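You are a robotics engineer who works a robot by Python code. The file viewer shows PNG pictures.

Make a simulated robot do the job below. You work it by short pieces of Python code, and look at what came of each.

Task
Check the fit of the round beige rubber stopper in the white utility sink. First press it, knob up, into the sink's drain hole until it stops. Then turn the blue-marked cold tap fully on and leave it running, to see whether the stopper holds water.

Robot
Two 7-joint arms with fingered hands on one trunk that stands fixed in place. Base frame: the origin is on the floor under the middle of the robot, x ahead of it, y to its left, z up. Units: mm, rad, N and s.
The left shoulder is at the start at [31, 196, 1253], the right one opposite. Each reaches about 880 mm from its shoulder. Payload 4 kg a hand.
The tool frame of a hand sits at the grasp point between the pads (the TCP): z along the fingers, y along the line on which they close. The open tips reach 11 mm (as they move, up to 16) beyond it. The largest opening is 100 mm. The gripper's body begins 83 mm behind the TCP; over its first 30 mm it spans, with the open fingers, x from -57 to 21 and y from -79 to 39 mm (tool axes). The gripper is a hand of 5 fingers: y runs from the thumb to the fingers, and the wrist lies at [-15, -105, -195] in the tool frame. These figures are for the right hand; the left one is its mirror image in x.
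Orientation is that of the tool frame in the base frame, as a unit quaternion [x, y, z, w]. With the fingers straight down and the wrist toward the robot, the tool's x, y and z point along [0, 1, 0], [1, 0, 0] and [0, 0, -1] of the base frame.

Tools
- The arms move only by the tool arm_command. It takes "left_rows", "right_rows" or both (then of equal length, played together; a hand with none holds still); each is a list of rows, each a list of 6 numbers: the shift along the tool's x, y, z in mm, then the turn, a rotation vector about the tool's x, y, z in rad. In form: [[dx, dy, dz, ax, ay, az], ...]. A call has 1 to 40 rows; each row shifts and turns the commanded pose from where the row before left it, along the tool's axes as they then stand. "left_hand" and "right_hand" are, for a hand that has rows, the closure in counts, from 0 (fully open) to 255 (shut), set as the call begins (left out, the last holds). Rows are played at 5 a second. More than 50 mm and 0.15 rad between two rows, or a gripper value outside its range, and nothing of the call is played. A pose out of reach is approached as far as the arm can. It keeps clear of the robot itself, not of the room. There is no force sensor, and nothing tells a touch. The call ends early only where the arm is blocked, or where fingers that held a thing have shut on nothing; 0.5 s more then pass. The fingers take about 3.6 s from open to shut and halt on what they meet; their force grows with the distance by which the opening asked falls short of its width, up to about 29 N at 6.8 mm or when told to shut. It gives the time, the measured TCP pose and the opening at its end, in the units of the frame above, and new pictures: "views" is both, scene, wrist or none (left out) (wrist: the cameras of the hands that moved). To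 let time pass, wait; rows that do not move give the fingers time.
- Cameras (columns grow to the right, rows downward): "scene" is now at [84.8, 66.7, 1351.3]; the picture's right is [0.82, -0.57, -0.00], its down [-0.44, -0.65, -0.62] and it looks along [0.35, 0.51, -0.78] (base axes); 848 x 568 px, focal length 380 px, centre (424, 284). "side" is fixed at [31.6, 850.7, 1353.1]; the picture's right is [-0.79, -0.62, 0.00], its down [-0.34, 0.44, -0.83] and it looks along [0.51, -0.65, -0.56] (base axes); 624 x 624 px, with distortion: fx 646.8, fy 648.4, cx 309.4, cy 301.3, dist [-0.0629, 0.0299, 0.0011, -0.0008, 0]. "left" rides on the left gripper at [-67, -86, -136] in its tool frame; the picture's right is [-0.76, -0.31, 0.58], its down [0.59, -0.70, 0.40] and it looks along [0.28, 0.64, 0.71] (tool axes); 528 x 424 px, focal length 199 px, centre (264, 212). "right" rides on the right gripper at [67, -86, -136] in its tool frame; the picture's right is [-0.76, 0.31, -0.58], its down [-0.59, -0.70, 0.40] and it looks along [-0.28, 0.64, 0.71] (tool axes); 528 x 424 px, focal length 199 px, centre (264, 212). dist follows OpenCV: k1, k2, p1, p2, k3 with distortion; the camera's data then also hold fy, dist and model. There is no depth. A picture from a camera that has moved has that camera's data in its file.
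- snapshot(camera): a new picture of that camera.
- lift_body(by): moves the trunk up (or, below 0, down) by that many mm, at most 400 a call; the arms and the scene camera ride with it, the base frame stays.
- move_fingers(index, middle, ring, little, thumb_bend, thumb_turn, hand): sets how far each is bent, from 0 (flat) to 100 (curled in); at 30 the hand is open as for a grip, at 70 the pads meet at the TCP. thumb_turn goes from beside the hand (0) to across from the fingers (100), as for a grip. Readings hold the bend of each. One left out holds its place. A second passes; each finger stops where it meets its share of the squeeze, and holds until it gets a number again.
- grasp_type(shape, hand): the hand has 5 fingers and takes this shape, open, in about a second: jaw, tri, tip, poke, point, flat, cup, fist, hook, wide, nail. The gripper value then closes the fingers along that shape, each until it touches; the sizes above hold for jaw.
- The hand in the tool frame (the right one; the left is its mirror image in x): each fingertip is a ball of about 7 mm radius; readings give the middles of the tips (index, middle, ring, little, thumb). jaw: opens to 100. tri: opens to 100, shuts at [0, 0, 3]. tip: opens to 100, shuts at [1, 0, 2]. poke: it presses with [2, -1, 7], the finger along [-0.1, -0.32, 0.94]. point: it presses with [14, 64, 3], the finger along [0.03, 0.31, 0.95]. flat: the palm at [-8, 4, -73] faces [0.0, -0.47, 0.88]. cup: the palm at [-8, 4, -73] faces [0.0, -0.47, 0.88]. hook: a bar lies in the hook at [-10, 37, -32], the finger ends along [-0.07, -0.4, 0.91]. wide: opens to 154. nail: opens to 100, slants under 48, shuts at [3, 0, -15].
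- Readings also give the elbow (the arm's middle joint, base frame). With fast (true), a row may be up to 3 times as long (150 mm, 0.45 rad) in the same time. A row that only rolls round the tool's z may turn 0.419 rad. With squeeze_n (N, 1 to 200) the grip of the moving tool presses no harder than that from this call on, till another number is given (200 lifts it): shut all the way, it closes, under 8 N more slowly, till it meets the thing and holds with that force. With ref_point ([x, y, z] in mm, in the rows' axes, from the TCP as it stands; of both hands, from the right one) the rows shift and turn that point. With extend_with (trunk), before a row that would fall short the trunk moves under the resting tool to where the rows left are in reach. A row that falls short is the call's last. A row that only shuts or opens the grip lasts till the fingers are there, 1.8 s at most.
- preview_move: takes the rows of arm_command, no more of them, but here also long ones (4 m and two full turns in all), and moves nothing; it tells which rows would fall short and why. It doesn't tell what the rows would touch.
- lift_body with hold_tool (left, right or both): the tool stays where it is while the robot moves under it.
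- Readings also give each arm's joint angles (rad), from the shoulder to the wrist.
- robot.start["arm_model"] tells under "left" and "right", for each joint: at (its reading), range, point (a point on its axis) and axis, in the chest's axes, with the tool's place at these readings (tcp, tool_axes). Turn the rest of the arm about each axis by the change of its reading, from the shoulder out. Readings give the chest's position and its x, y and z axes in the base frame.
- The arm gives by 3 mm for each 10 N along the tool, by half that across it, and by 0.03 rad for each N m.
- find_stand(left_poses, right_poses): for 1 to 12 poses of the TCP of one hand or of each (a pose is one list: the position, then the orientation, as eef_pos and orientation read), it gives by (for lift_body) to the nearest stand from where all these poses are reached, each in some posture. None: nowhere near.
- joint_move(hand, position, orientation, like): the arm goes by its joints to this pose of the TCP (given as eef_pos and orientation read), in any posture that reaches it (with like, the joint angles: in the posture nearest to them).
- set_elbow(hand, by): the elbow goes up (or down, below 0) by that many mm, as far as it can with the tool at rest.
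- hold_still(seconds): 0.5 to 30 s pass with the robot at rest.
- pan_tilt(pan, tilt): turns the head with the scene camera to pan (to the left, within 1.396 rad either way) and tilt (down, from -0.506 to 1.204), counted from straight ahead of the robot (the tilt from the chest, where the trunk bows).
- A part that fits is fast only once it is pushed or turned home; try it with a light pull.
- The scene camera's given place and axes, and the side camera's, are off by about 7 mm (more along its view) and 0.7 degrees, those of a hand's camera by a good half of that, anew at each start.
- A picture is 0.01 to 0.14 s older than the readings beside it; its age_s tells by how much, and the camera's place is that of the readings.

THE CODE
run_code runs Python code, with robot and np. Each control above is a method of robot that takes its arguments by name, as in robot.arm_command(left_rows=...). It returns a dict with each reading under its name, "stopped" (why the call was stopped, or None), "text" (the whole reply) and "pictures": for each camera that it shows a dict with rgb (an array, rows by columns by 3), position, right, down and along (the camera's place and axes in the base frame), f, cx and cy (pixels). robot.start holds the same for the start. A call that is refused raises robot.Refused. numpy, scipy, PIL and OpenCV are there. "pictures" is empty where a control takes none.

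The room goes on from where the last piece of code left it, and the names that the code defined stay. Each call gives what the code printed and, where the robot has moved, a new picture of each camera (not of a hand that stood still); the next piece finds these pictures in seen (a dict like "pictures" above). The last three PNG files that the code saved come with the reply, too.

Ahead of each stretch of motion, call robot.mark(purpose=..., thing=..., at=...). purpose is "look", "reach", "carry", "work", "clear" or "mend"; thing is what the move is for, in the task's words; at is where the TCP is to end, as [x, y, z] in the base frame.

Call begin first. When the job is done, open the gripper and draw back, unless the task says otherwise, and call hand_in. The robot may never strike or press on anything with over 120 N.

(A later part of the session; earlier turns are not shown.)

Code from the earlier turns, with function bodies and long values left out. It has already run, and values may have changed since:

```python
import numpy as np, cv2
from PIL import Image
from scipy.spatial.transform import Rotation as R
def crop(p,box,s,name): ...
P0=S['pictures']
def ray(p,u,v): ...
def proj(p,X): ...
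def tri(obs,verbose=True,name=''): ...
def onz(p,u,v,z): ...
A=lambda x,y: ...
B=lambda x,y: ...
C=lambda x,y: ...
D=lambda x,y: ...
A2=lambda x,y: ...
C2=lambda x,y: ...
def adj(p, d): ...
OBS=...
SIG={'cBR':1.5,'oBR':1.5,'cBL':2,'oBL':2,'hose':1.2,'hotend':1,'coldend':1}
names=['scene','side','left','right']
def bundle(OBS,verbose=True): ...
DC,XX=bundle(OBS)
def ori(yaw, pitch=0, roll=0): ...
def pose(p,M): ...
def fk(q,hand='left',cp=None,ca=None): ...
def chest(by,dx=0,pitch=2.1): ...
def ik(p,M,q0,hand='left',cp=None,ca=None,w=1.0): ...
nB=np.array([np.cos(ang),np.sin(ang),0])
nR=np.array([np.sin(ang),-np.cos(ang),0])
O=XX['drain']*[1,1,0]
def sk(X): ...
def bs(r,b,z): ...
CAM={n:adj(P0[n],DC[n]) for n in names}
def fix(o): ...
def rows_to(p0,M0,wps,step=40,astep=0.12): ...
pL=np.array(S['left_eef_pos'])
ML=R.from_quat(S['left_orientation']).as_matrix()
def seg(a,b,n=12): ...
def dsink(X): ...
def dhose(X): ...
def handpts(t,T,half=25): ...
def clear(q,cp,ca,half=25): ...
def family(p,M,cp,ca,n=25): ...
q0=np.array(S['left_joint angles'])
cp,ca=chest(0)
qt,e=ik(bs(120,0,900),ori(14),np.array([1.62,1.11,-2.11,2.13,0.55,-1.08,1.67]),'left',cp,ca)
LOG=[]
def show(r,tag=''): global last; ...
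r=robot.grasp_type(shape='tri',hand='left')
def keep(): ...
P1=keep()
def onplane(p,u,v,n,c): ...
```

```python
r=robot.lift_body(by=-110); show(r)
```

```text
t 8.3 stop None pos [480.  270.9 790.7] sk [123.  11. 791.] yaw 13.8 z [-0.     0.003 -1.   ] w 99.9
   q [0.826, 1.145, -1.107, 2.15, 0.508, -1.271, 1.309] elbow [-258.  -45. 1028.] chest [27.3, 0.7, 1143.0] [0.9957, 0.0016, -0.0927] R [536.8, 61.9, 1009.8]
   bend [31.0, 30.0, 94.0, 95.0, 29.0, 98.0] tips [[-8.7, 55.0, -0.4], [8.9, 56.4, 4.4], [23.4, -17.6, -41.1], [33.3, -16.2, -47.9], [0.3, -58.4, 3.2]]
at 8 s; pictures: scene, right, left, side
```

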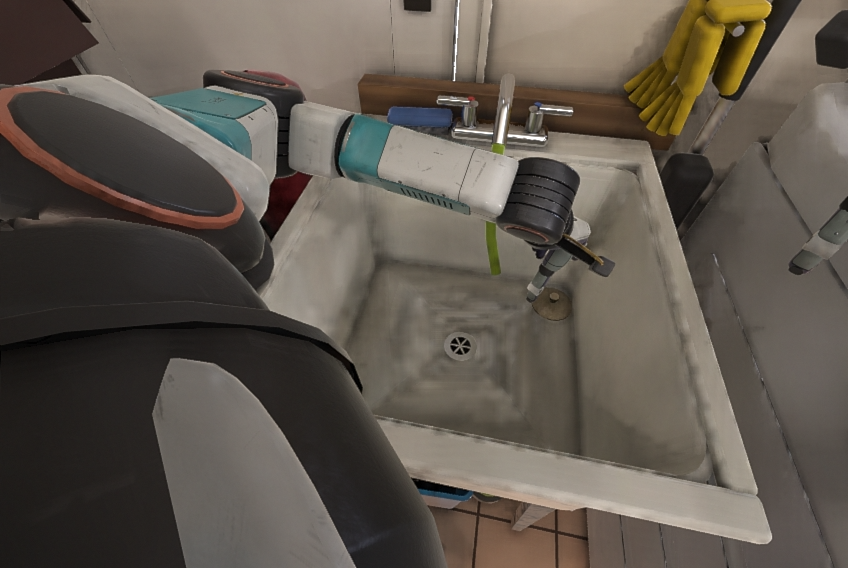

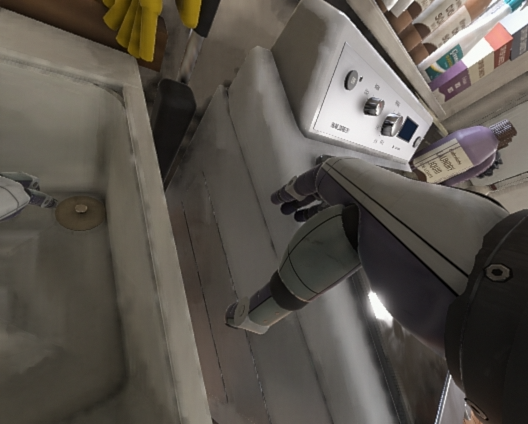

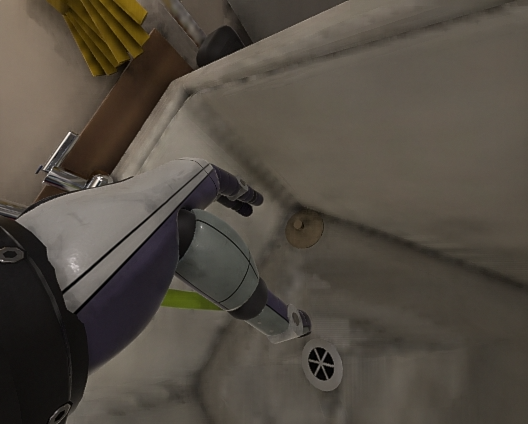

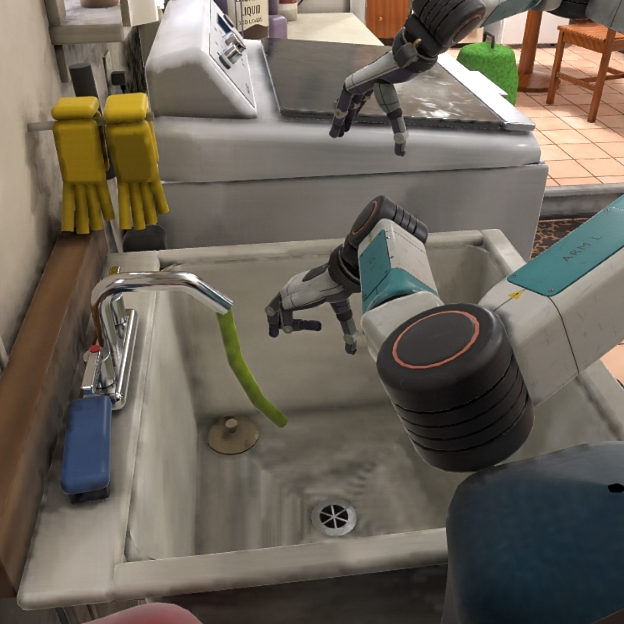

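```python
P2=keep()
def mosaic(items,name,s=10,half=24,cols=3):
    # items: (pic,u,v); prints origins
    tiles=[];org=[]
    for p,u,v in items:
        u0,v0=int(round(u))-half,int(round(v))-half
        a=np.asarray(Image.fromarray(np.asarray(p['rgb']).astype(np.uint8)).crop((u0,v0,u0+2*half,v0+2*half))).astype(float)
        lo,hi=np.percentile(a,[.5,99.8]); a=np.clip((a-lo)/(hi-lo),0,1)*255
        tiles.append(Image.fromarray(a.astype(np.uint8)).resize((2*half*s,2*half*s),Image.BICUBIC)); org.append((p,u0,v0))
    W=2*half*s; rows=(len(tiles)+cols-1)//cols
    im=Image.new('RGB',(W*min(cols,len(tiles)),W*rows))
    for i,t in enumerate(tiles): im.paste(t,((i%cols)*W,(i//cols)*W))
    im.save(name)
    def back(x,y):
        i=int(y//W)*cols+int(x//W); p,u0,v0=org[i]
        return (p,u0+(x%W)/s-.5,v0+(y%W)/s-.5)
    return back
def cam(p): return adj(p,DC[p['name']])
def at(p,X): return (p,*proj(cam(p),X)[0])
m1=mosaic([at(p,XX['disc']) for p in (P1['left'],P2['left'],P2['scene'],P2['right'],P0['right'],P0['left'])],'a.png',s=9)
m2=mosaic([at(p,XX['drain']) for p in (P1['left'],P2['left'],P2['scene'],P0['scene'],P0['left'],P0['side'])],'b.png',s=9)
def tips(r,hand='left'): return np.array(r[hand+'_fingertips'])@R.from_quat(r[hand+'_orientation']).as_matrix().T+r[hand+'_eef_pos']
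m3=mosaic([at(P2['scene'],XX['blue']),at(P2['scene'],XX['red']),at(P2['left'],XX['blue']),at(P2['side'],tips(LOG[2])[4]),at(P2['scene'],tips(LOG[2])[4]),at(P2['left'],tips(LOG[2])[0])],'c.png',s=9)
```

```text
at 8 s; pictures: a.png, b.png, c.png
```

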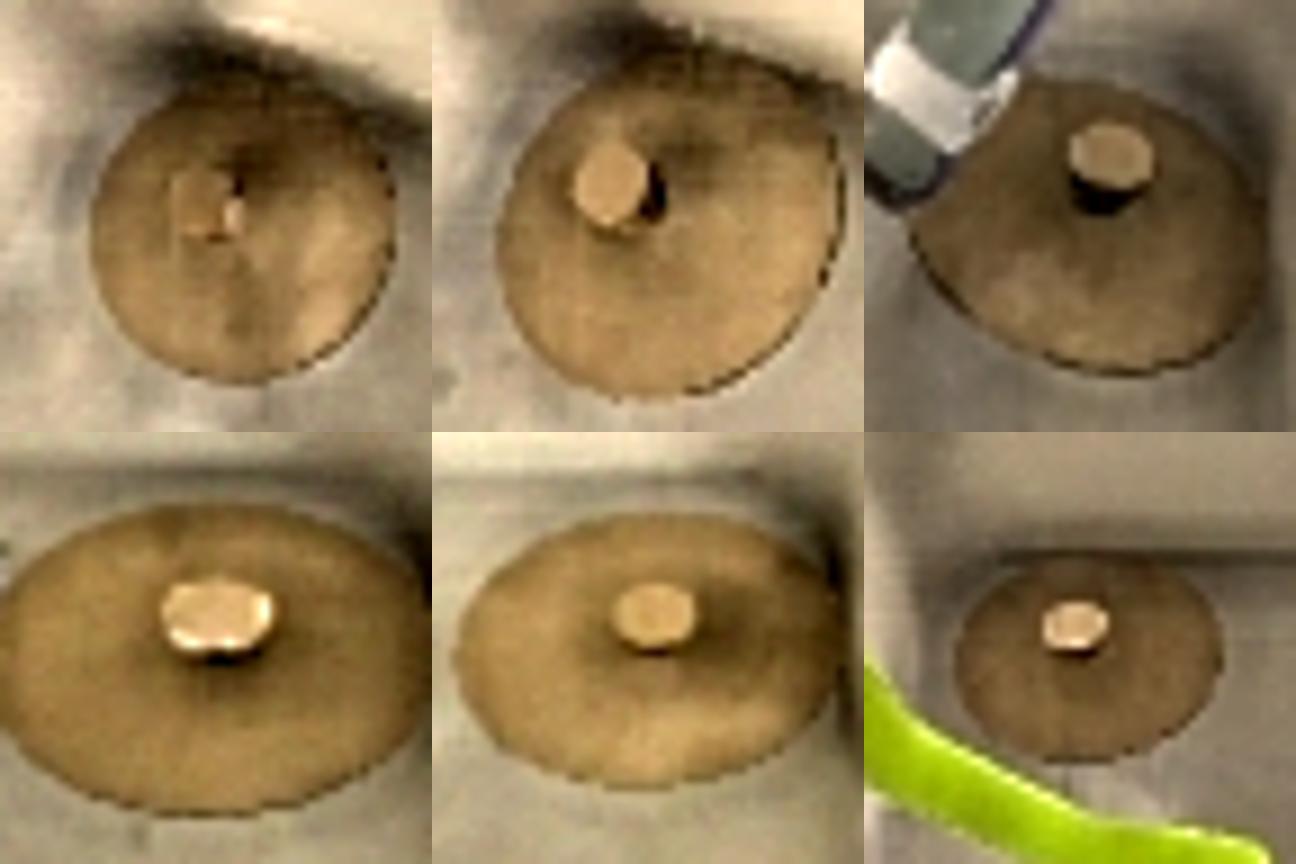

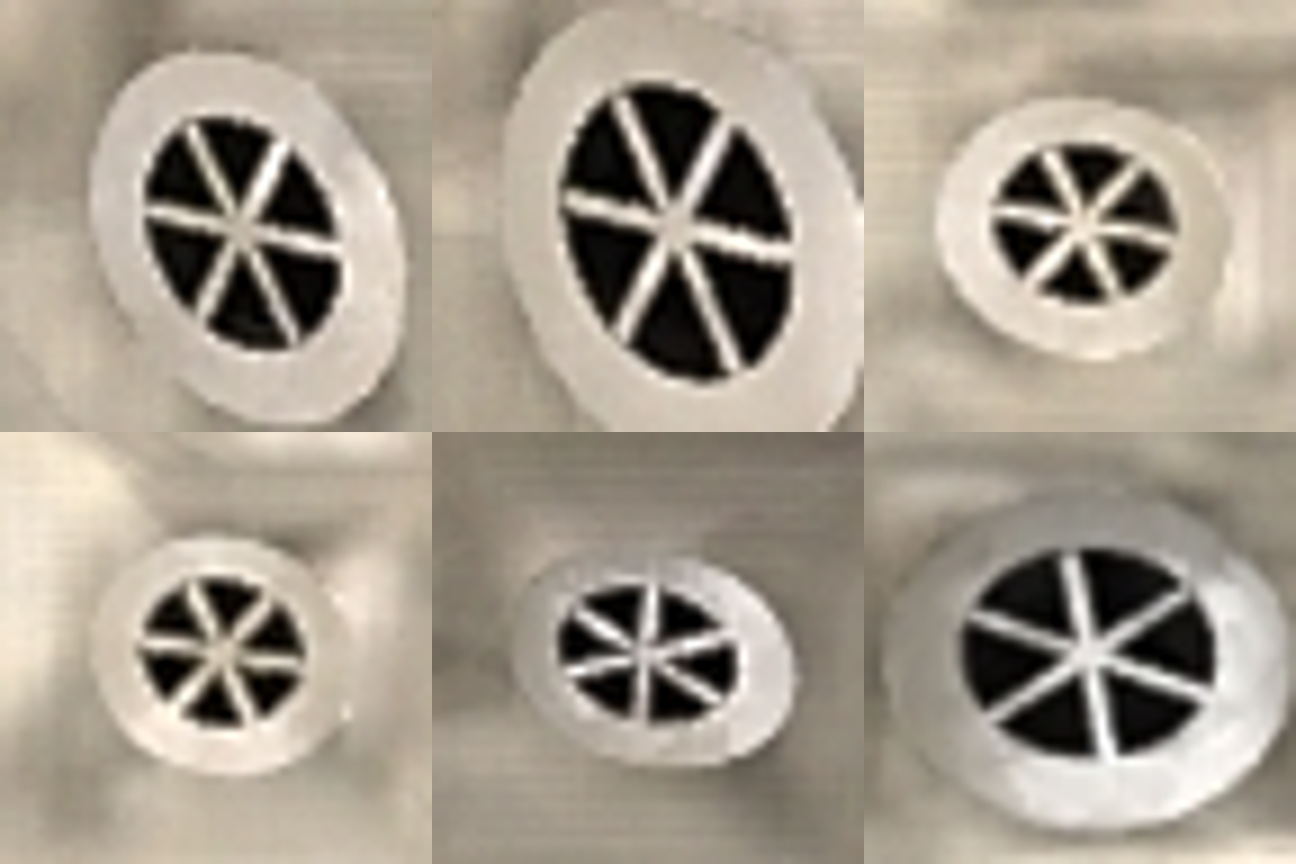

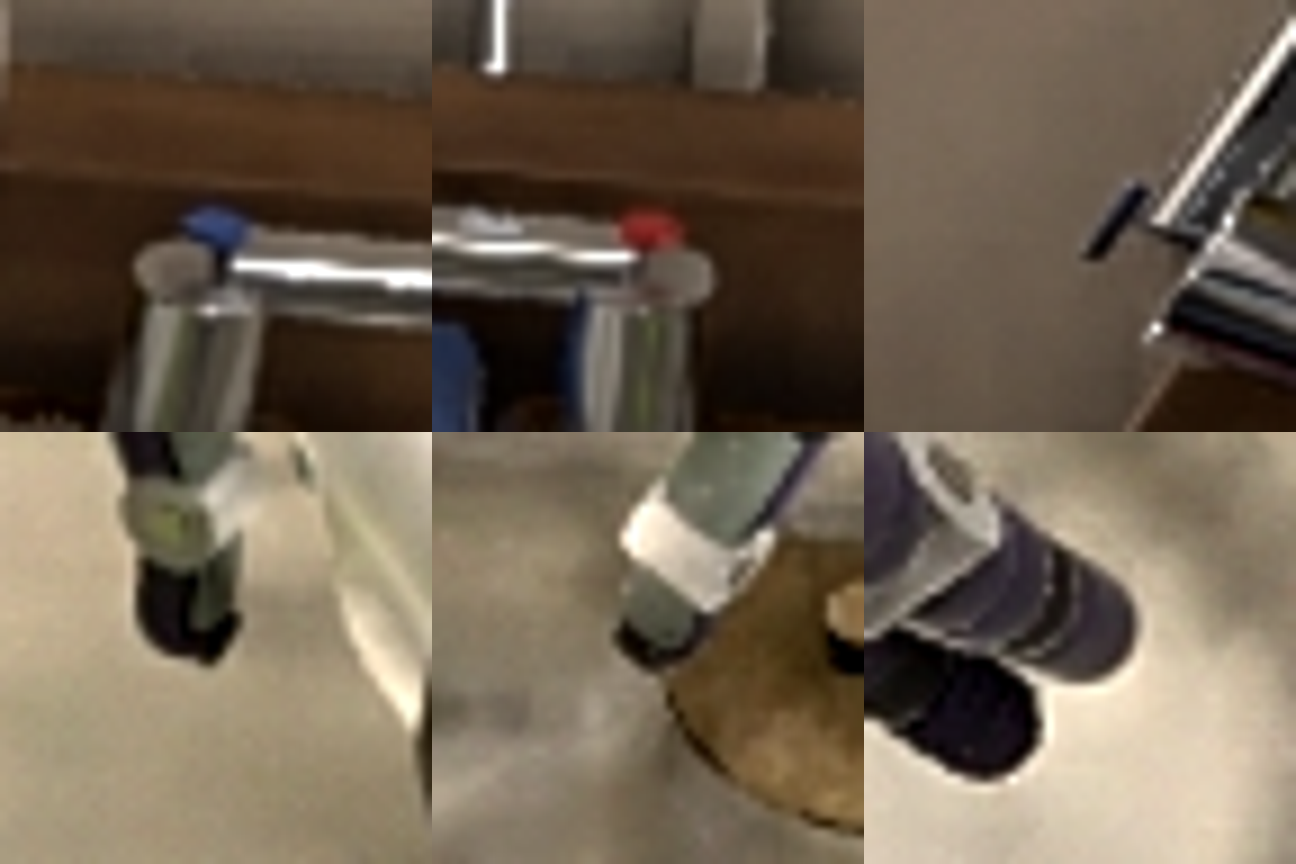

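```python
OBS['knob']=OBS['knob'][:2]+[m1(205,204),m1(610,183),m1(1111,153),m1(217,615),m1(655,614),m1(1075,626)]
OBS['disc']=OBS['disc'][:2]+[m1(243,227),m1(670,223),m1(1088,222),m1(215,657),m1(650,648),m1(1088,657)]
OBS['drain']=[m2(239,229),m2(675,228),m2(1083,222),m2(222,651),m2(645,653),m2(1088,655)]
OBS['blue']+=[m3(215,226),m3(1113,220)]
OBS['red']+=[m3(650,227)]
SIG['disc']=.6
DC,X2=bundle(OBS); XX.update(X2)
CAM={n:adj(P0[n],DC[n]) for n in names}
def fix(o): return (cam(o[0]),o[1],o[2])
print('disc r',[np.linalg.norm(onz(*fix(o),XX['disc'][2])-XX['disc']).round(1) for o in (m1(497,250),m1(845,200),m1(650,398),m1(700,48))])
print('knob r',[np.linalg.norm(onz(*fix(o),XX['knob'][2])-XX['knob']).round(1) for o in (m1(573,186),m1(647,180),m1(1069,153),m1(1153,155))])
print('drain r',[np.linalg.norm(onz(*fix(o),XX['drain'][2])-XX['drain']).round(1) for o in (m2(560,200),m2(795,260),m2(503,190),m2(92,190),m2(406,280))])
for p,i,o in [(P2['left'],0,m3(1085,628)),(P2['left'],1,m3(988,725)),(P2['side'],4,m3(187,615)),(P2['scene'],4,m3(665,628))]:
    X=tips(LOG[2])[i]; oo,d=ray(*fix(o)); print(p['name'],i,(oo+d*((X-oo)@d)-X).round(1))
```

```text
scene [ 0.2 -0.2 -6.4] [ 0.27 -0.21 -0.08]
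side [-2.7 -0.8 -0.3] [-0.31  0.15  0.24]
left [-1.3 -1.3  2.7] [0.19 0.12 0.09]
right [0.7 2.8 1.8] [-0.34  0.1  -0.27]
knob [619.3 317.7 577.8] sd [1.9 2.  2.9] [(0.1, -0.1), (0.2, 0.3), (-0.8, -0.6), (0.6, -0.1), (0.3, 0.2), (-0.1, -0.5), (-0.4, 0.5), (0.2, 0.1)]
disc [618.4 317.3 551. ] sd [2.  2.  3.2] [(-0.7, -0.1), (0.3, -0.2), (-0.8, 0.2), (-0.2, 0.1), (-0.4, -0.0), (0.8, -0.2), (0.7, 0.4), (0.1, 0.2)]
drain [384.3 347.6 550.7] sd [1.8 2.  2.7] [(-0.4, -0.2), (0.3, 0.1), (0.2, -0.1), (-0.1, -0.1), (0.4, 0.2), (-0.2, 0.0)]
red [544.4 569.8 930.5] sd [2.  1.8 2.4] [(-0.1, -0.0), (-0.1, -0.0), (0.1, -0.1), (-0.1, 0.0)]
blue [624.4 488.3 931.4] sd [1.8 1.9 2.3] [(0.1, 0.2), (0.0, -0.1), (0.1, -0.2), (0.0, 0.2)]
hose [463.  363.1 711.3] sd [2.5 2.4 3.6] [(-0.4, 1.1), (-0.2, -0.8), (-0.7, 0.7)]
cBR [734.7 327.6 857.9] sd [3.2 2.4 3.5] [(-0.0, -0.2), (-0.9, 0.5), (-0.4, 1.8), (-0.5, -1.0)]
oBR [810.3 364.5 857.7] sd [4.7 2.8 4.3] [(-0.1, -0.0), (0.6, -0.1), (-0.3, -0.1)]
cBL [363.3 691.4 860.5] sd [3.5 2.7 4.6] [(-1.0, 1.1), (-0.4, -0.4)]
oBL [403.2 769.  857. ] sd [3.9 2.6 5. ] [(-1.0, 1.1), (-0.4, -0.4)]
hotend [502.8 610.3 926.9] sd [2.4 2.  2.8] [(-0.0, 0.1), (0.4, 0.3), (-1.0, -0.6)]
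coldend [666.  446.5 928.7] sd [4.8 2.8 4.3] [(0.1, -0.1), (0.1, 0.2)]
disc r [np.float64(47.6), np.float64(43.9), np.float64(43.2), np.float64(46.7)]
knob r [np.float64(11.1), np.float64(8.0), np.float64(10.9), np.float64(9.4)]
drain r [np.float64(22.3), np.float64(20.6), np.float64(33.8), np.float64(32.5), np.float64(34.9)]
left 0 [ 2.9 -2.4  1.1]
left 1 [ 3.6 -2.1  1.5]
side 4 [ 3.8 -0.4  3. ]
scene 4 [ 2.6 -2.6  0.7]
at 8 s; pictures: none, as the robot has not moved
```

```python
def cur(r=None):
    r=r or last
    return np.array(r['left_eef_pos']),R.from_quat(r['left_orientation']).as_matrix()
def clr(r=None,half=None):
    r=r or last
    c,P=clear(np.array(r['left_joint angles']),r['chest position'],r['chest axes'],half or r['left_grip_width']/2); print('   clr',c)
def predict(wps,n=6):
    q=np.array(last['left_joint angles']); p0,M0=cur()
    for p1,M1 in wps:
        rv=R.from_matrix(M0.T@M1).as_rotvec()
        for s in np.linspace(0,1,n+1)[1:]:
            q,e=ik(p0+(np.array(p1)-p0)*s,M0@R.from_rotvec(rv*s).as_matrix(),q,'left',last['chest position'],last['chest axes'])
        c,P=clear(q,last['chest position'],last['chest axes'],20)
        print('pred',q.round(2),round(e,1),sk(P[3]).round(0),c); p0,M0=np.array(p1),M1
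CMD=cur()
def go(wps,step=30,astep=.1,**k):
    global CMD
    rows=rows_to(*CMD,wps,step,astep)
    r=robot.arm_command(left_rows=rows,**k); CMD=(np.array(wps[-1][0],float),wps[-1][1]); show(r)
    print('   err',(cur(r)[0]-CMD[0]).round(1),np.degrees(R.from_matrix(cur(r)[1]@CMD[1].T).as_rotvec()).round(2)); clr(r)
    return r
w=[(bs(155,70,715),ori(16))]
predict(w)
r=go(w,step=25,left_hand=140)
```

```text
pred [ 0.81  0.98 -1.14  1.78  0.45 -1.09  1.25] 0.0 [-216.  -49.  989.] {'cam': (46, 171), 'fing': (44, 80), 'knuck': (48, 76), 'thumb': (85, 77), 'base': (85, 75), 'wrist': (94, 83), 'fore': (81, 85), 'upper': (71, 226)}
 t 9.8 stop None pos [544.9 290.3 712.4] sk [156.  70. 712.] yaw 16.1 z [ 0.001 -0.006 -1.   ] w 47.7
   q [0.794, 0.977, -1.126, 1.778, 0.442, -1.082, 1.244] elbow [-215.  -52.  985.] chest [28.6, 0.4, 1143.3] [0.9957, 0.0002, -0.0929] R [537.8, 62.4, 1008.6]
   bend [51.0, 54.0, 94.0, 96.0, 50.0, 100.0] tips [[-8.6, 30.2, 3.9], [9.2, 27.4, 4.2], [23.4, -17.6, -41.1], [32.5, -15.5, -49.1], [-0.5, -31.4, 3.1]]
   err [ 0.5 -0.6 -2.6] [-0.32 -0.05  0.1 ]
   clr {'cam': (45, 171), 'fing': (40, 85), 'knuck': (46, 77), 'thumb': (85, 78), 'base': (84, 75), 'wrist': (93, 83), 'fore': (79, 84), 'upper': (69, 225)}
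at 10 s; pictures: scene, left, side
```

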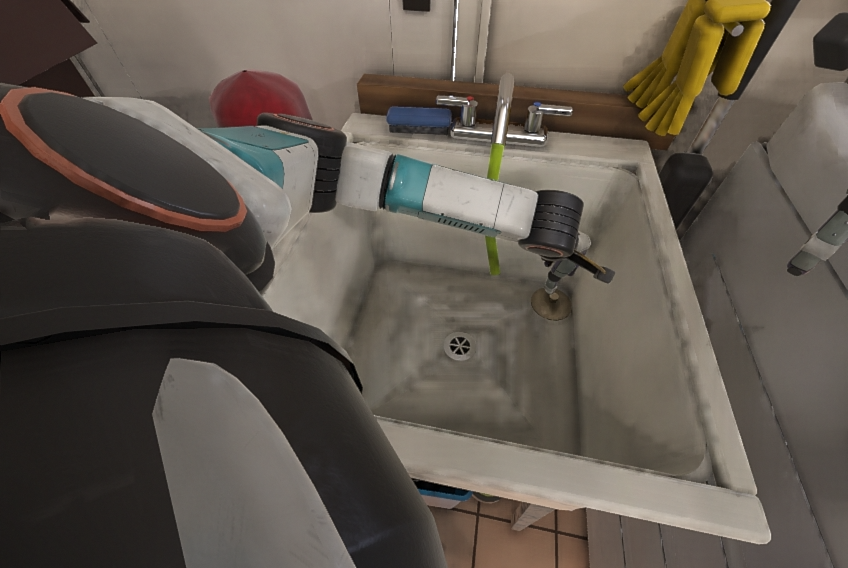

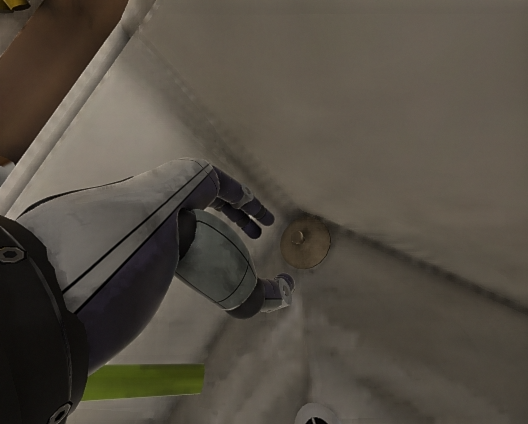

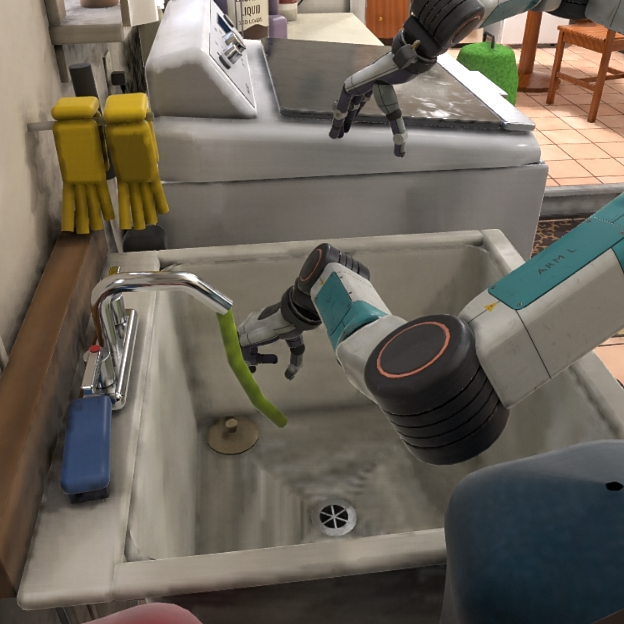

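```python
P3=keep()
K=XX['knob'].copy()
for yaw in (16,20):
    print(yaw)
    predict([(K+[0,0,35],ori(yaw)),(K+[0,0,-8],ori(yaw)),(K+[-8,0,25],ori(yaw)),(bs(130,30,610),ori(yaw)),(bs(60,-5,605),ori(yaw)),(bs(0,0,600),ori(yaw)),(bs(0,0,565),ori(yaw))])
m4=mosaic([at(P3['left'],XX['disc'])],'a.png',s=12,half=36)
print(proj(cam(P3['left']),np.array([XX['knob'],XX['disc']])),m4(0,0)[1:])
```

```text
16
pred [ 0.83  0.71 -1.17  1.17  0.45 -0.75  1.08] 0.0 [-136.  -63.  944.] {'cam': (6, 129), 'fing': (0, 170), 'knuck': (6, 120), 'thumb': (45, 103), 'base': (46, 55), 'wrist': (55, 50), 'fore': (70, 30), 'upper': (79, 174)}
pred [ 0.81  0.63 -1.19  1.    0.42 -0.64  1.08] 0.0 [-114.  -77.  927.] {'cam': (4, 126), 'fing': (-2, 187), 'knuck': (4, 125), 'thumb': (43, 115), 'base': (44, 45), 'wrist': (53, 37), 'fore': (68, 19), 'upper': (88, 172)}
pred [ 0.81  0.72 -1.17  1.18  0.43 -0.74  1.11] 0.0 [-140.  -66.  940.] {'cam': (12, 123), 'fing': (4, 166), 'knuck': (12, 113), 'thumb': (50, 98), 'base': (51, 47), 'wrist': (60, 42), 'fore': (75, 29), 'upper': (73, 178)}
pred [ 0.59  0.9  -1.15  1.68  0.19 -0.96  1.39] 0.0 [-221.  -79.  941.] {'cam': (66, 140), 'fing': (64, 68), 'knuck': (67, 27), 'thumb': (104, 86), 'base': (105, 37), 'wrist': (114, 53), 'fore': (33, 92), 'upper': (25, 244)}
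pred [ 0.44  1.05 -1.15  1.85  0.06 -0.94  1.54] 0.0 [-278.  -88.  964.] {'cam': (106, 145), 'fing': (133, 43), 'knuck': (137, 17), 'thumb': (174, 101), 'base': (156, 58), 'wrist': (130, 81), 'fore': (14, 124), 'upper': (43, 294)}
pred [ 0.34  1.18 -1.15  1.88 -0.02 -0.83  1.65] 0.0 [-313.  -91.  994.] {'cam': (111, 139), 'fing': (140, 64), 'knuck': (147, 35), 'thumb': (192, 114), 'base': (149, 79), 'wrist': (132, 101), 'fore': (2, 142), 'upper': (74, 328)}
pred [ 0.32  1.11 -1.16  1.76 -0.08 -0.78  1.68] 0.0 [-302.  -99.  971.] {'cam': (108, 138), 'fing': (138, 97), 'knuck': (146, 62), 'thumb': (189, 125), 'base': (147, 80), 'wrist': (131, 97), 'fore': (-15, 132), 'upper': (51, 321)}
20
pred [ 0.82  0.7  -1.16  1.18  0.41 -0.81  1.16] 0.0 [-133.  -65.  941.] {'cam': (0, 136), 'fing': (0, 167), 'knuck': (8, 117), 'thumb': (43, 107), 'base': (43, 59), 'wrist': (51, 55), 'fore': (64, 35), 'upper': (80, 173)}
pred [ 0.8   0.61 -1.17  1.    0.38 -0.69  1.16] 0.0 [-111.  -79.  924.] {'cam': (-2, 133), 'fing': (-1, 183), 'knuck': (6, 122), 'thumb': (41, 118), 'base': (41, 49), 'wrist': (49, 42), 'fore': (62, 24), 'upper': (90, 172)}
pred [ 0.8   0.7  -1.16  1.18  0.39 -0.79  1.18] 0.0 [-137.  -68.  937.] {'cam': (4, 130), 'fing': (6, 162), 'knuck': (14, 110), 'thumb': (48, 102), 'base': (48, 51), 'wrist': (56, 47), 'fore': (69, 34), 'upper': (74, 178)}
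pred [ 0.59  0.88 -1.15  1.68  0.18 -1.01  1.45] 0.0 [-217.  -81.  938.] {'cam': (58, 143), 'fing': (66, 65), 'knuck': (69, 26), 'thumb': (103, 89), 'base': (103, 41), 'wrist': (110, 57), 'fore': (33, 96), 'upper': (23, 241)}
pred [ 0.44  1.04 -1.16  1.85  0.06 -1.    1.6 ] 0.0 [-274.  -89.  960.] {'cam': (108, 145), 'fing': (136, 44), 'knuck': (139, 19), 'thumb': (173, 102), 'base': (153, 60), 'wrist': (126, 83), 'fore': (13, 126), 'upper': (40, 291)}
pred [ 0.35  1.17 -1.16  1.88 -0.01 -0.89  1.7 ] 0.0 [-310.  -91.  991.] {'cam': (112, 136), 'fing': (141, 64), 'knuck': (149, 34), 'thumb': (191, 114), 'base': (153, 80), 'wrist': (130, 101), 'fore': (2, 142), 'upper': (70, 325)}
pred [ 0.33  1.1  -1.17  1.77 -0.07 -0.84  1.73] 0.0 [-299.  -99.  968.] {'cam': (109, 136), 'fing': (140, 97), 'knuck': (148, 61), 'thumb': (188, 125), 'base': (151, 81), 'wrist': (127, 97), 'fore': (-16, 132), 'upper': (48, 318)}
[[295.79992501 236.75641141]
 [303.37282567 242.15141684]] (266.5, 205.5)
at 10 s; pictures: a.png
```

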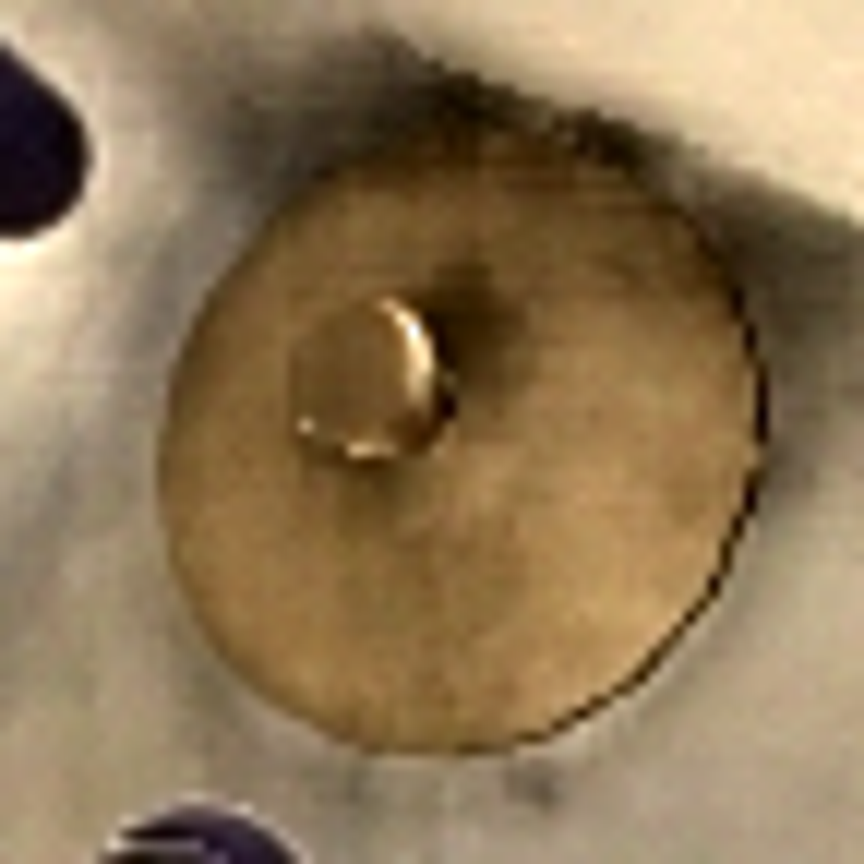

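```python
OBS['knob']+=[m4(363,376)]; OBS['disc']+=[m4(461,440)]
DC,X2=bundle(OBS,False); XX.update(X2); print(XX['knob'],XX['disc'],XX['drain'])
def snap(n):
    p=dict(robot.snapshot(camera=n)['pictures'][n]); p['name']=n; return p
P3['right']=snap('right')
p,M=cur(); Xp=p+M@[-15,45,-35]
m5=mosaic([at(P3['left'],Xp),at(P3['right'],Xp),at(P3['scene'],Xp),at(P3['side'],Xp)],'a.png',s=8,half=40,cols=2)
q=np.array(last['left_joint angles'])
for j3 in (-1.6,-1.9,-2.2,-2.4):
    for it in range(30):
        qq=q.copy(); qq[2]=j3; q,e=ik(p,M,qq,'left',last['chest position'],last['chest axes'])
    c,P=clear(q,last['chest position'],last['chest axes'],20); print(q.round(2),sk(P[3]).round(0))
    sv=last; last=dict(last); last['left_joint angles']=q
    predict([(K+[0,0,-8],ori(19)),(bs(130,20,605),ori(19)),(bs(0,0,565),ori(19))]); last=sv
```

```text
[619.50234147 317.29955602 576.46881902] [618.71494224 316.69995729 549.37109362] [384.17234634 347.46807256 550.10017625]
[ 1.15  1.02 -1.6   1.78  0.48 -0.99  1.47] [-199.  -23. 1039.]
pred [ 1.01  0.64 -1.63  1.    0.49 -0.6   1.42] 0.0 [-95. -53. 963.] {'cam': (0, 132), 'fing': (-1, 184), 'knuck': (6, 123), 'thumb': (42, 117), 'base': (42, 48), 'wrist': (50, 40), 'fore': (64, 26), 'upper': (123, 144)}
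pred [ 0.9   0.92 -1.6   1.69  0.2  -0.97  1.72] 0.0 [-192.  -47.  980.] {'cam': (60, 150), 'fing': (65, 67), 'knuck': (69, 30), 'thumb': (103, 97), 'base': (103, 47), 'wrist': (111, 63), 'fore': (77, 101), 'upper': (71, 204)}
pred [ 0.69  1.13 -1.64  1.77 -0.1  -0.84  1.95] 0.0 [-272.  -66.  997.] {'cam': (109, 136), 'fing': (139, 97), 'knuck': (147, 61), 'thumb': (188, 125), 'base': (150, 80), 'wrist': (128, 97), 'fore': (11, 132), 'upper': (76, 281)}
[ 1.37  1.   -1.9   1.78  0.5  -0.93  1.61] [-182.  -12. 1072.]
pred [ 1.14  0.62 -1.91  1.    0.53 -0.55  1.6 ] 0.0 [-79. -43. 985.] {'cam': (0, 132), 'fing': (-1, 184), 'knuck': (6, 123), 'thumb': (42, 117), 'base': (42, 48), 'wrist': (50, 40), 'fore': (64, 30), 'upper': (149, 132)}
pred [ 1.09  0.9  -1.88  1.69  0.21 -0.95  1.87] 0.0 [-170.  -31. 1007.] {'cam': (60, 150), 'fing': (65, 67), 'knuck': (69, 30), 'thumb': (103, 97), 'base': (103, 47), 'wrist': (111, 63), 'fore': (108, 101), 'upper': (105, 184)}
pred [ 0.91  1.11 -1.92  1.77 -0.11 -0.85  2.09] 0.0 [-251.  -49. 1012.] {'cam': (109, 136), 'fing': (139, 97), 'knuck': (147, 61), 'thumb': (188, 125), 'base': (150, 80), 'wrist': (128, 97), 'fore': (28, 132), 'upper': (91, 259)}
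[ 1.59  0.93 -2.2   1.78  0.5  -0.85  1.78] [-158.   -3. 1107.]
pred [ 1.25  0.58 -2.18  1.    0.56 -0.49  1.8 ] 0.0 [ -57.  -38. 1006.] {'cam': (0, 132), 'fing': (-1, 184), 'knuck': (6, 123), 'thumb': (42, 117), 'base': (42, 48), 'wrist': (50, 40), 'fore': (64, 34), 'upper': (171, 125)}
pred [ 1.27  0.84 -2.14  1.69  0.23 -0.92  2.04] 0.0 [-142.  -19. 1033.] {'cam': (60, 150), 'fing': (65, 67), 'knuck': (69, 30), 'thumb': (103, 97), 'base': (103, 47), 'wrist': (111, 63), 'fore': (125, 101), 'upper': (141, 166)}
pred [ 1.1   1.06 -2.18  1.77 -0.12 -0.86  2.23] 0.0 [-226.  -35. 1026.] {'cam': (109, 136), 'fing': (139, 97), 'knuck': (147, 61), 'thumb': (188, 125), 'base': (150, 80), 'wrist': (128, 97), 'fore': (48, 132), 'upper': (107, 235)}
[ 1.72  0.86 -2.4   1.78  0.5  -0.8   1.92] [-1.340e+02 -1.000e+00  1.133e+03]
pred [ 1.32  0.53 -2.35  1.    0.57 -0.44  1.95] 0.0 [ -40.  -37. 1018.] {'cam': (0, 132), 'fing': (-1, 184), 'knuck': (6, 123), 'thumb': (42, 117), 'base': (42, 48), 'wrist': (50, 40), 'fore': (64, 37), 'upper': (178, 125)}
pred [ 1.38  0.79 -2.31  1.69  0.23 -0.89  2.17] 0.0 [-119.  -13. 1051.] {'cam': (60, 150), 'fing': (65, 67), 'knuck': (69, 30), 'thumb': (103, 97), 'base': (103, 47), 'wrist': (111, 63), 'fore': (125, 97), 'upper': (169, 157)}
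pred [ 1.22  1.01 -2.36  1.77 -0.13 -0.87  2.34] 0.0 [-205.  -25. 1036.] {'cam': (109, 136), 'fing': (139, 97), 'knuck': (147, 61), 'thumb': (188, 125), 'base': (150, 80), 'wrist': (128, 97), 'fore': (63, 132), 'upper': (121, 217)}
at 10 s; pictures: a.png
```

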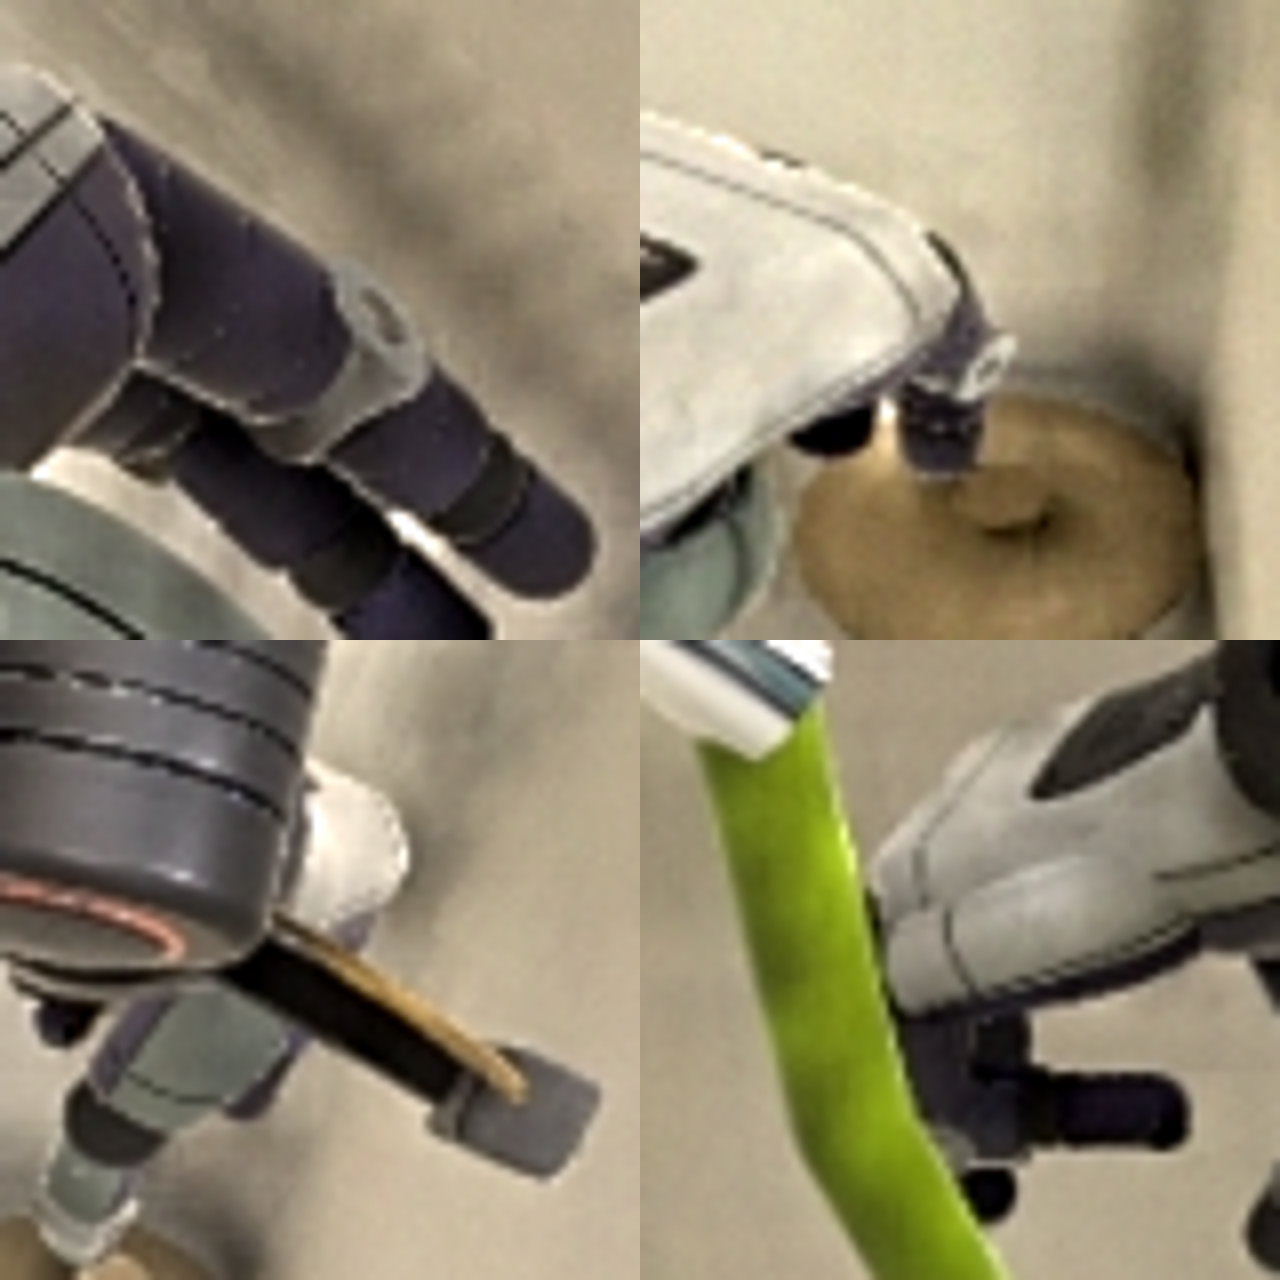

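```python
p,M=cur()
for n,ob in dict(pip=[m5(382,315),m5(988,366)],tip=[m5(540,545),m5(941,445)],mid=[m5(430,615),m5(988,1193)]).items():
    X=tri([fix(o) for o in ob],name=n); print('  tool',(M.T@(X-p)).round(1))
def depthpt(o,X):
    oo,d=ray(*fix(o)); return oo+d*((X-oo)@d)
Xc=p+M@[-69,-92,-143]
for o in (m5(600,1095),m5(570,1160),m5(545,1178),m5(520,1045)):
    t=M.T@(depthpt(o,Xc)-p); print(t.round(0),[ (dsink(K+[0,0,-8]+ori(y)@t)[0]).round(0) for y in (14,17,20)])
for t in ([-19,49,-33],[-22,38,-75]):
    print(t,[ (dsink(K+[0,0,-8]+ori(y)@t)[0]).round(0) for y in (14,17,20)])
print((M.T@(depthpt(m5(410,850),p+M@[-20,30,-85])-p)).round(0))
```

```text
pip [587.3 279.4 749.8] [array([-0.,  0.]), array([ 0., -0.])]
  tool [-22.5  37.7 -37.3]
tip [581.5 287.6 710.3] [array([ 0., -0.]), array([-0., -0.])]
  tool [-12.7  34.4   2.1]
mid [576.8 303.8 709.5] [array([0.9, 1.7]), array([-0.8, -0.8])]
  tool [ 4.2 34.4  2.8]
[ -82.  -82. -153.] [np.float64(22.0), np.float64(16.0), np.float64(11.0)]
[ -84.  -90. -145.] [np.float64(25.0), np.float64(18.0), np.float64(12.0)]
[ -82.  -93. -142.] [np.float64(28.0), np.float64(21.0), np.float64(15.0)]
[ -68.  -81. -155.] [np.float64(34.0), np.float64(29.0), np.float64(23.0)]
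[-19, 49, -33] [np.float64(2.0), np.float64(4.0), np.float64(6.0)]
[-22, 38, -75] [np.float64(7.0), np.float64(8.0), np.float64(10.0)]
[-23.  31. -85.]
at 10 s; pictures: none, as the robot has not moved
```

```python
K=XX['knob'].copy()
r=robot.set_elbow(hand='left',by=130); show(r); clr(r)
w=[(K+[0,0,30]-6*nR-3*nB,ori(18))]
predict(w)
if r['stopped'] is None and r['left_joint angles'][2]<-1.9:
    r=go(w,step=25,left_hand=165)
```

```text
t 11.9 stop None pos [544.4 289.8 712.4] sk [156.  69. 712.] yaw 16.1 z [ 0.001 -0.006 -1.   ] w 45.3
   q [1.62, 0.915, -2.25, 1.778, 0.501, -0.841, 1.812] elbow [-152.   -4. 1116.] chest [28.5, 0.7, 1144.0] [0.9957, -0.0002, -0.0922] R [537.5, 62.0, 1008.5]
   bend [52.0, 52.0, 94.0, 96.0, 52.0, 100.0] tips [[-8.6, 30.2, 3.9], [7.8, 29.2, 3.6], [23.4, -17.6, -41.1], [32.5, -15.5, -49.1], [0.2, -30.9, 1.8]]
   clr {'cam': (45, 171), 'fing': (41, 83), 'knuck': (46, 76), 'thumb': (84, 78), 'base': (84, 75), 'wrist': (93, 83), 'fore': (113, 76), 'upper': (210, 205)}
pred [ 1.36  0.66 -2.23  1.18  0.55 -0.54  1.82] 0.0 [ -75.  -21. 1040.] {'cam': (8, 127), 'fing': (2, 165), 'knuck': (10, 112), 'thumb': (49, 100), 'base': (50, 50), 'wrist': (58, 46), 'fore': (72, 37), 'upper': (189, 135)}
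 t 13.7 stop None pos [614.3 317.8 605.5] sk [186. 138. 606.] yaw 18.2 z [ 0.003  0.    -1.   ] w 33.7
   q [1.339, 0.67, -2.171, 1.182, 0.546, -0.56, 1.78] elbow [ -81.  -22. 1036.] chest [29.1, 0.2, 1142.6] [0.9956, -0.0002, -0.0935] R [538.0, 62.1, 1007.1]
   bend [56.0, 56.0, 93.0, 96.0, 57.0, 100.0] tips [[-9.1, 25.2, 4.0], [9.0, 25.3, 3.4], [23.4, -17.6, -41.1], [32.5, -15.5, -49.1], [0.5, -25.5, 2.8]]
   err [ 1.2 -1.6 -1. ] [ 0.03 -0.16  0.23]
   clr {'cam': (6, 128), 'fing': (6, 162), 'knuck': (11, 113), 'thumb': (46, 101), 'base': (48, 51), 'wrist': (57, 46), 'fore': (71, 37), 'upper': (181, 134)}
at 14 s; pictures: scene, left, side
```

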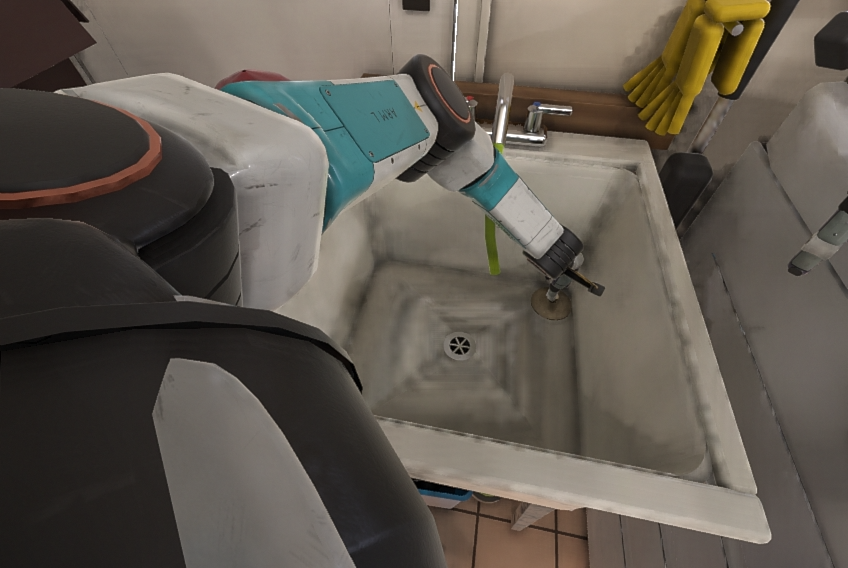

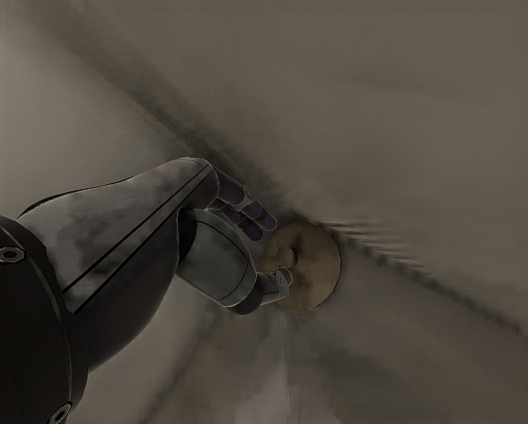

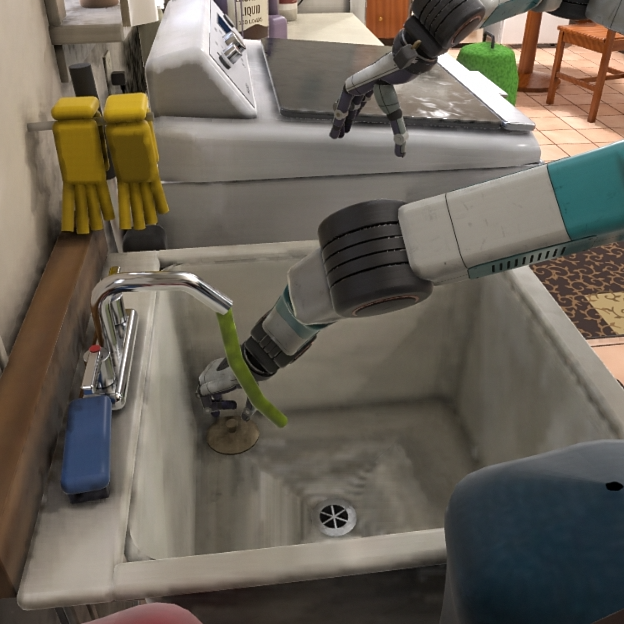

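```python
P4=keep(); P4['right']=snap('right')
p,M=cur()
m6=mosaic([at(P4['left'],K+[0,0,0]),at(P4['side'],K+[0,0,15]),at(P4['scene'],K),at(P4['right'],K)],'a.png',s=7,half=48,cols=2)
def inv(m,pic,X,tile,W=672,s=7,cols=2):
    _,u0,v0=m((tile%cols)*W,(tile//cols)*W)
    return ((proj(cam(pic),X)-[u0,v0])*s+[(tile%cols)*W,(tile//cols)*W]).round(0).tolist()
T=tips(last)
for i,n in enumerate(['left','side','scene','right']): print(n,inv(m6,P4[n],np.array([K,XX['disc'],T[0],T[1],T[4]]),i))
```

```text
left [[337.0, 342.0], [431.0, 390.0], [225.0, 137.0], [120.0, 211.0], [301.0, 527.0]]
side [[1019.0, 387.0], [1031.0, 467.0], [947.0, 271.0], [912.0, 319.0], [1124.0, 345.0]]
scene [[337.0, 1014.0], [314.0, 1067.0], [408.0, 934.0], [354.0, 905.0], [308.0, 1022.0]]
right [[1014.0, 1013.0], [1020.0, 1048.0], [1069.0, 936.0], [999.0, 913.0], [942.0, 1059.0]]
at 14 s; pictures: a.png
```

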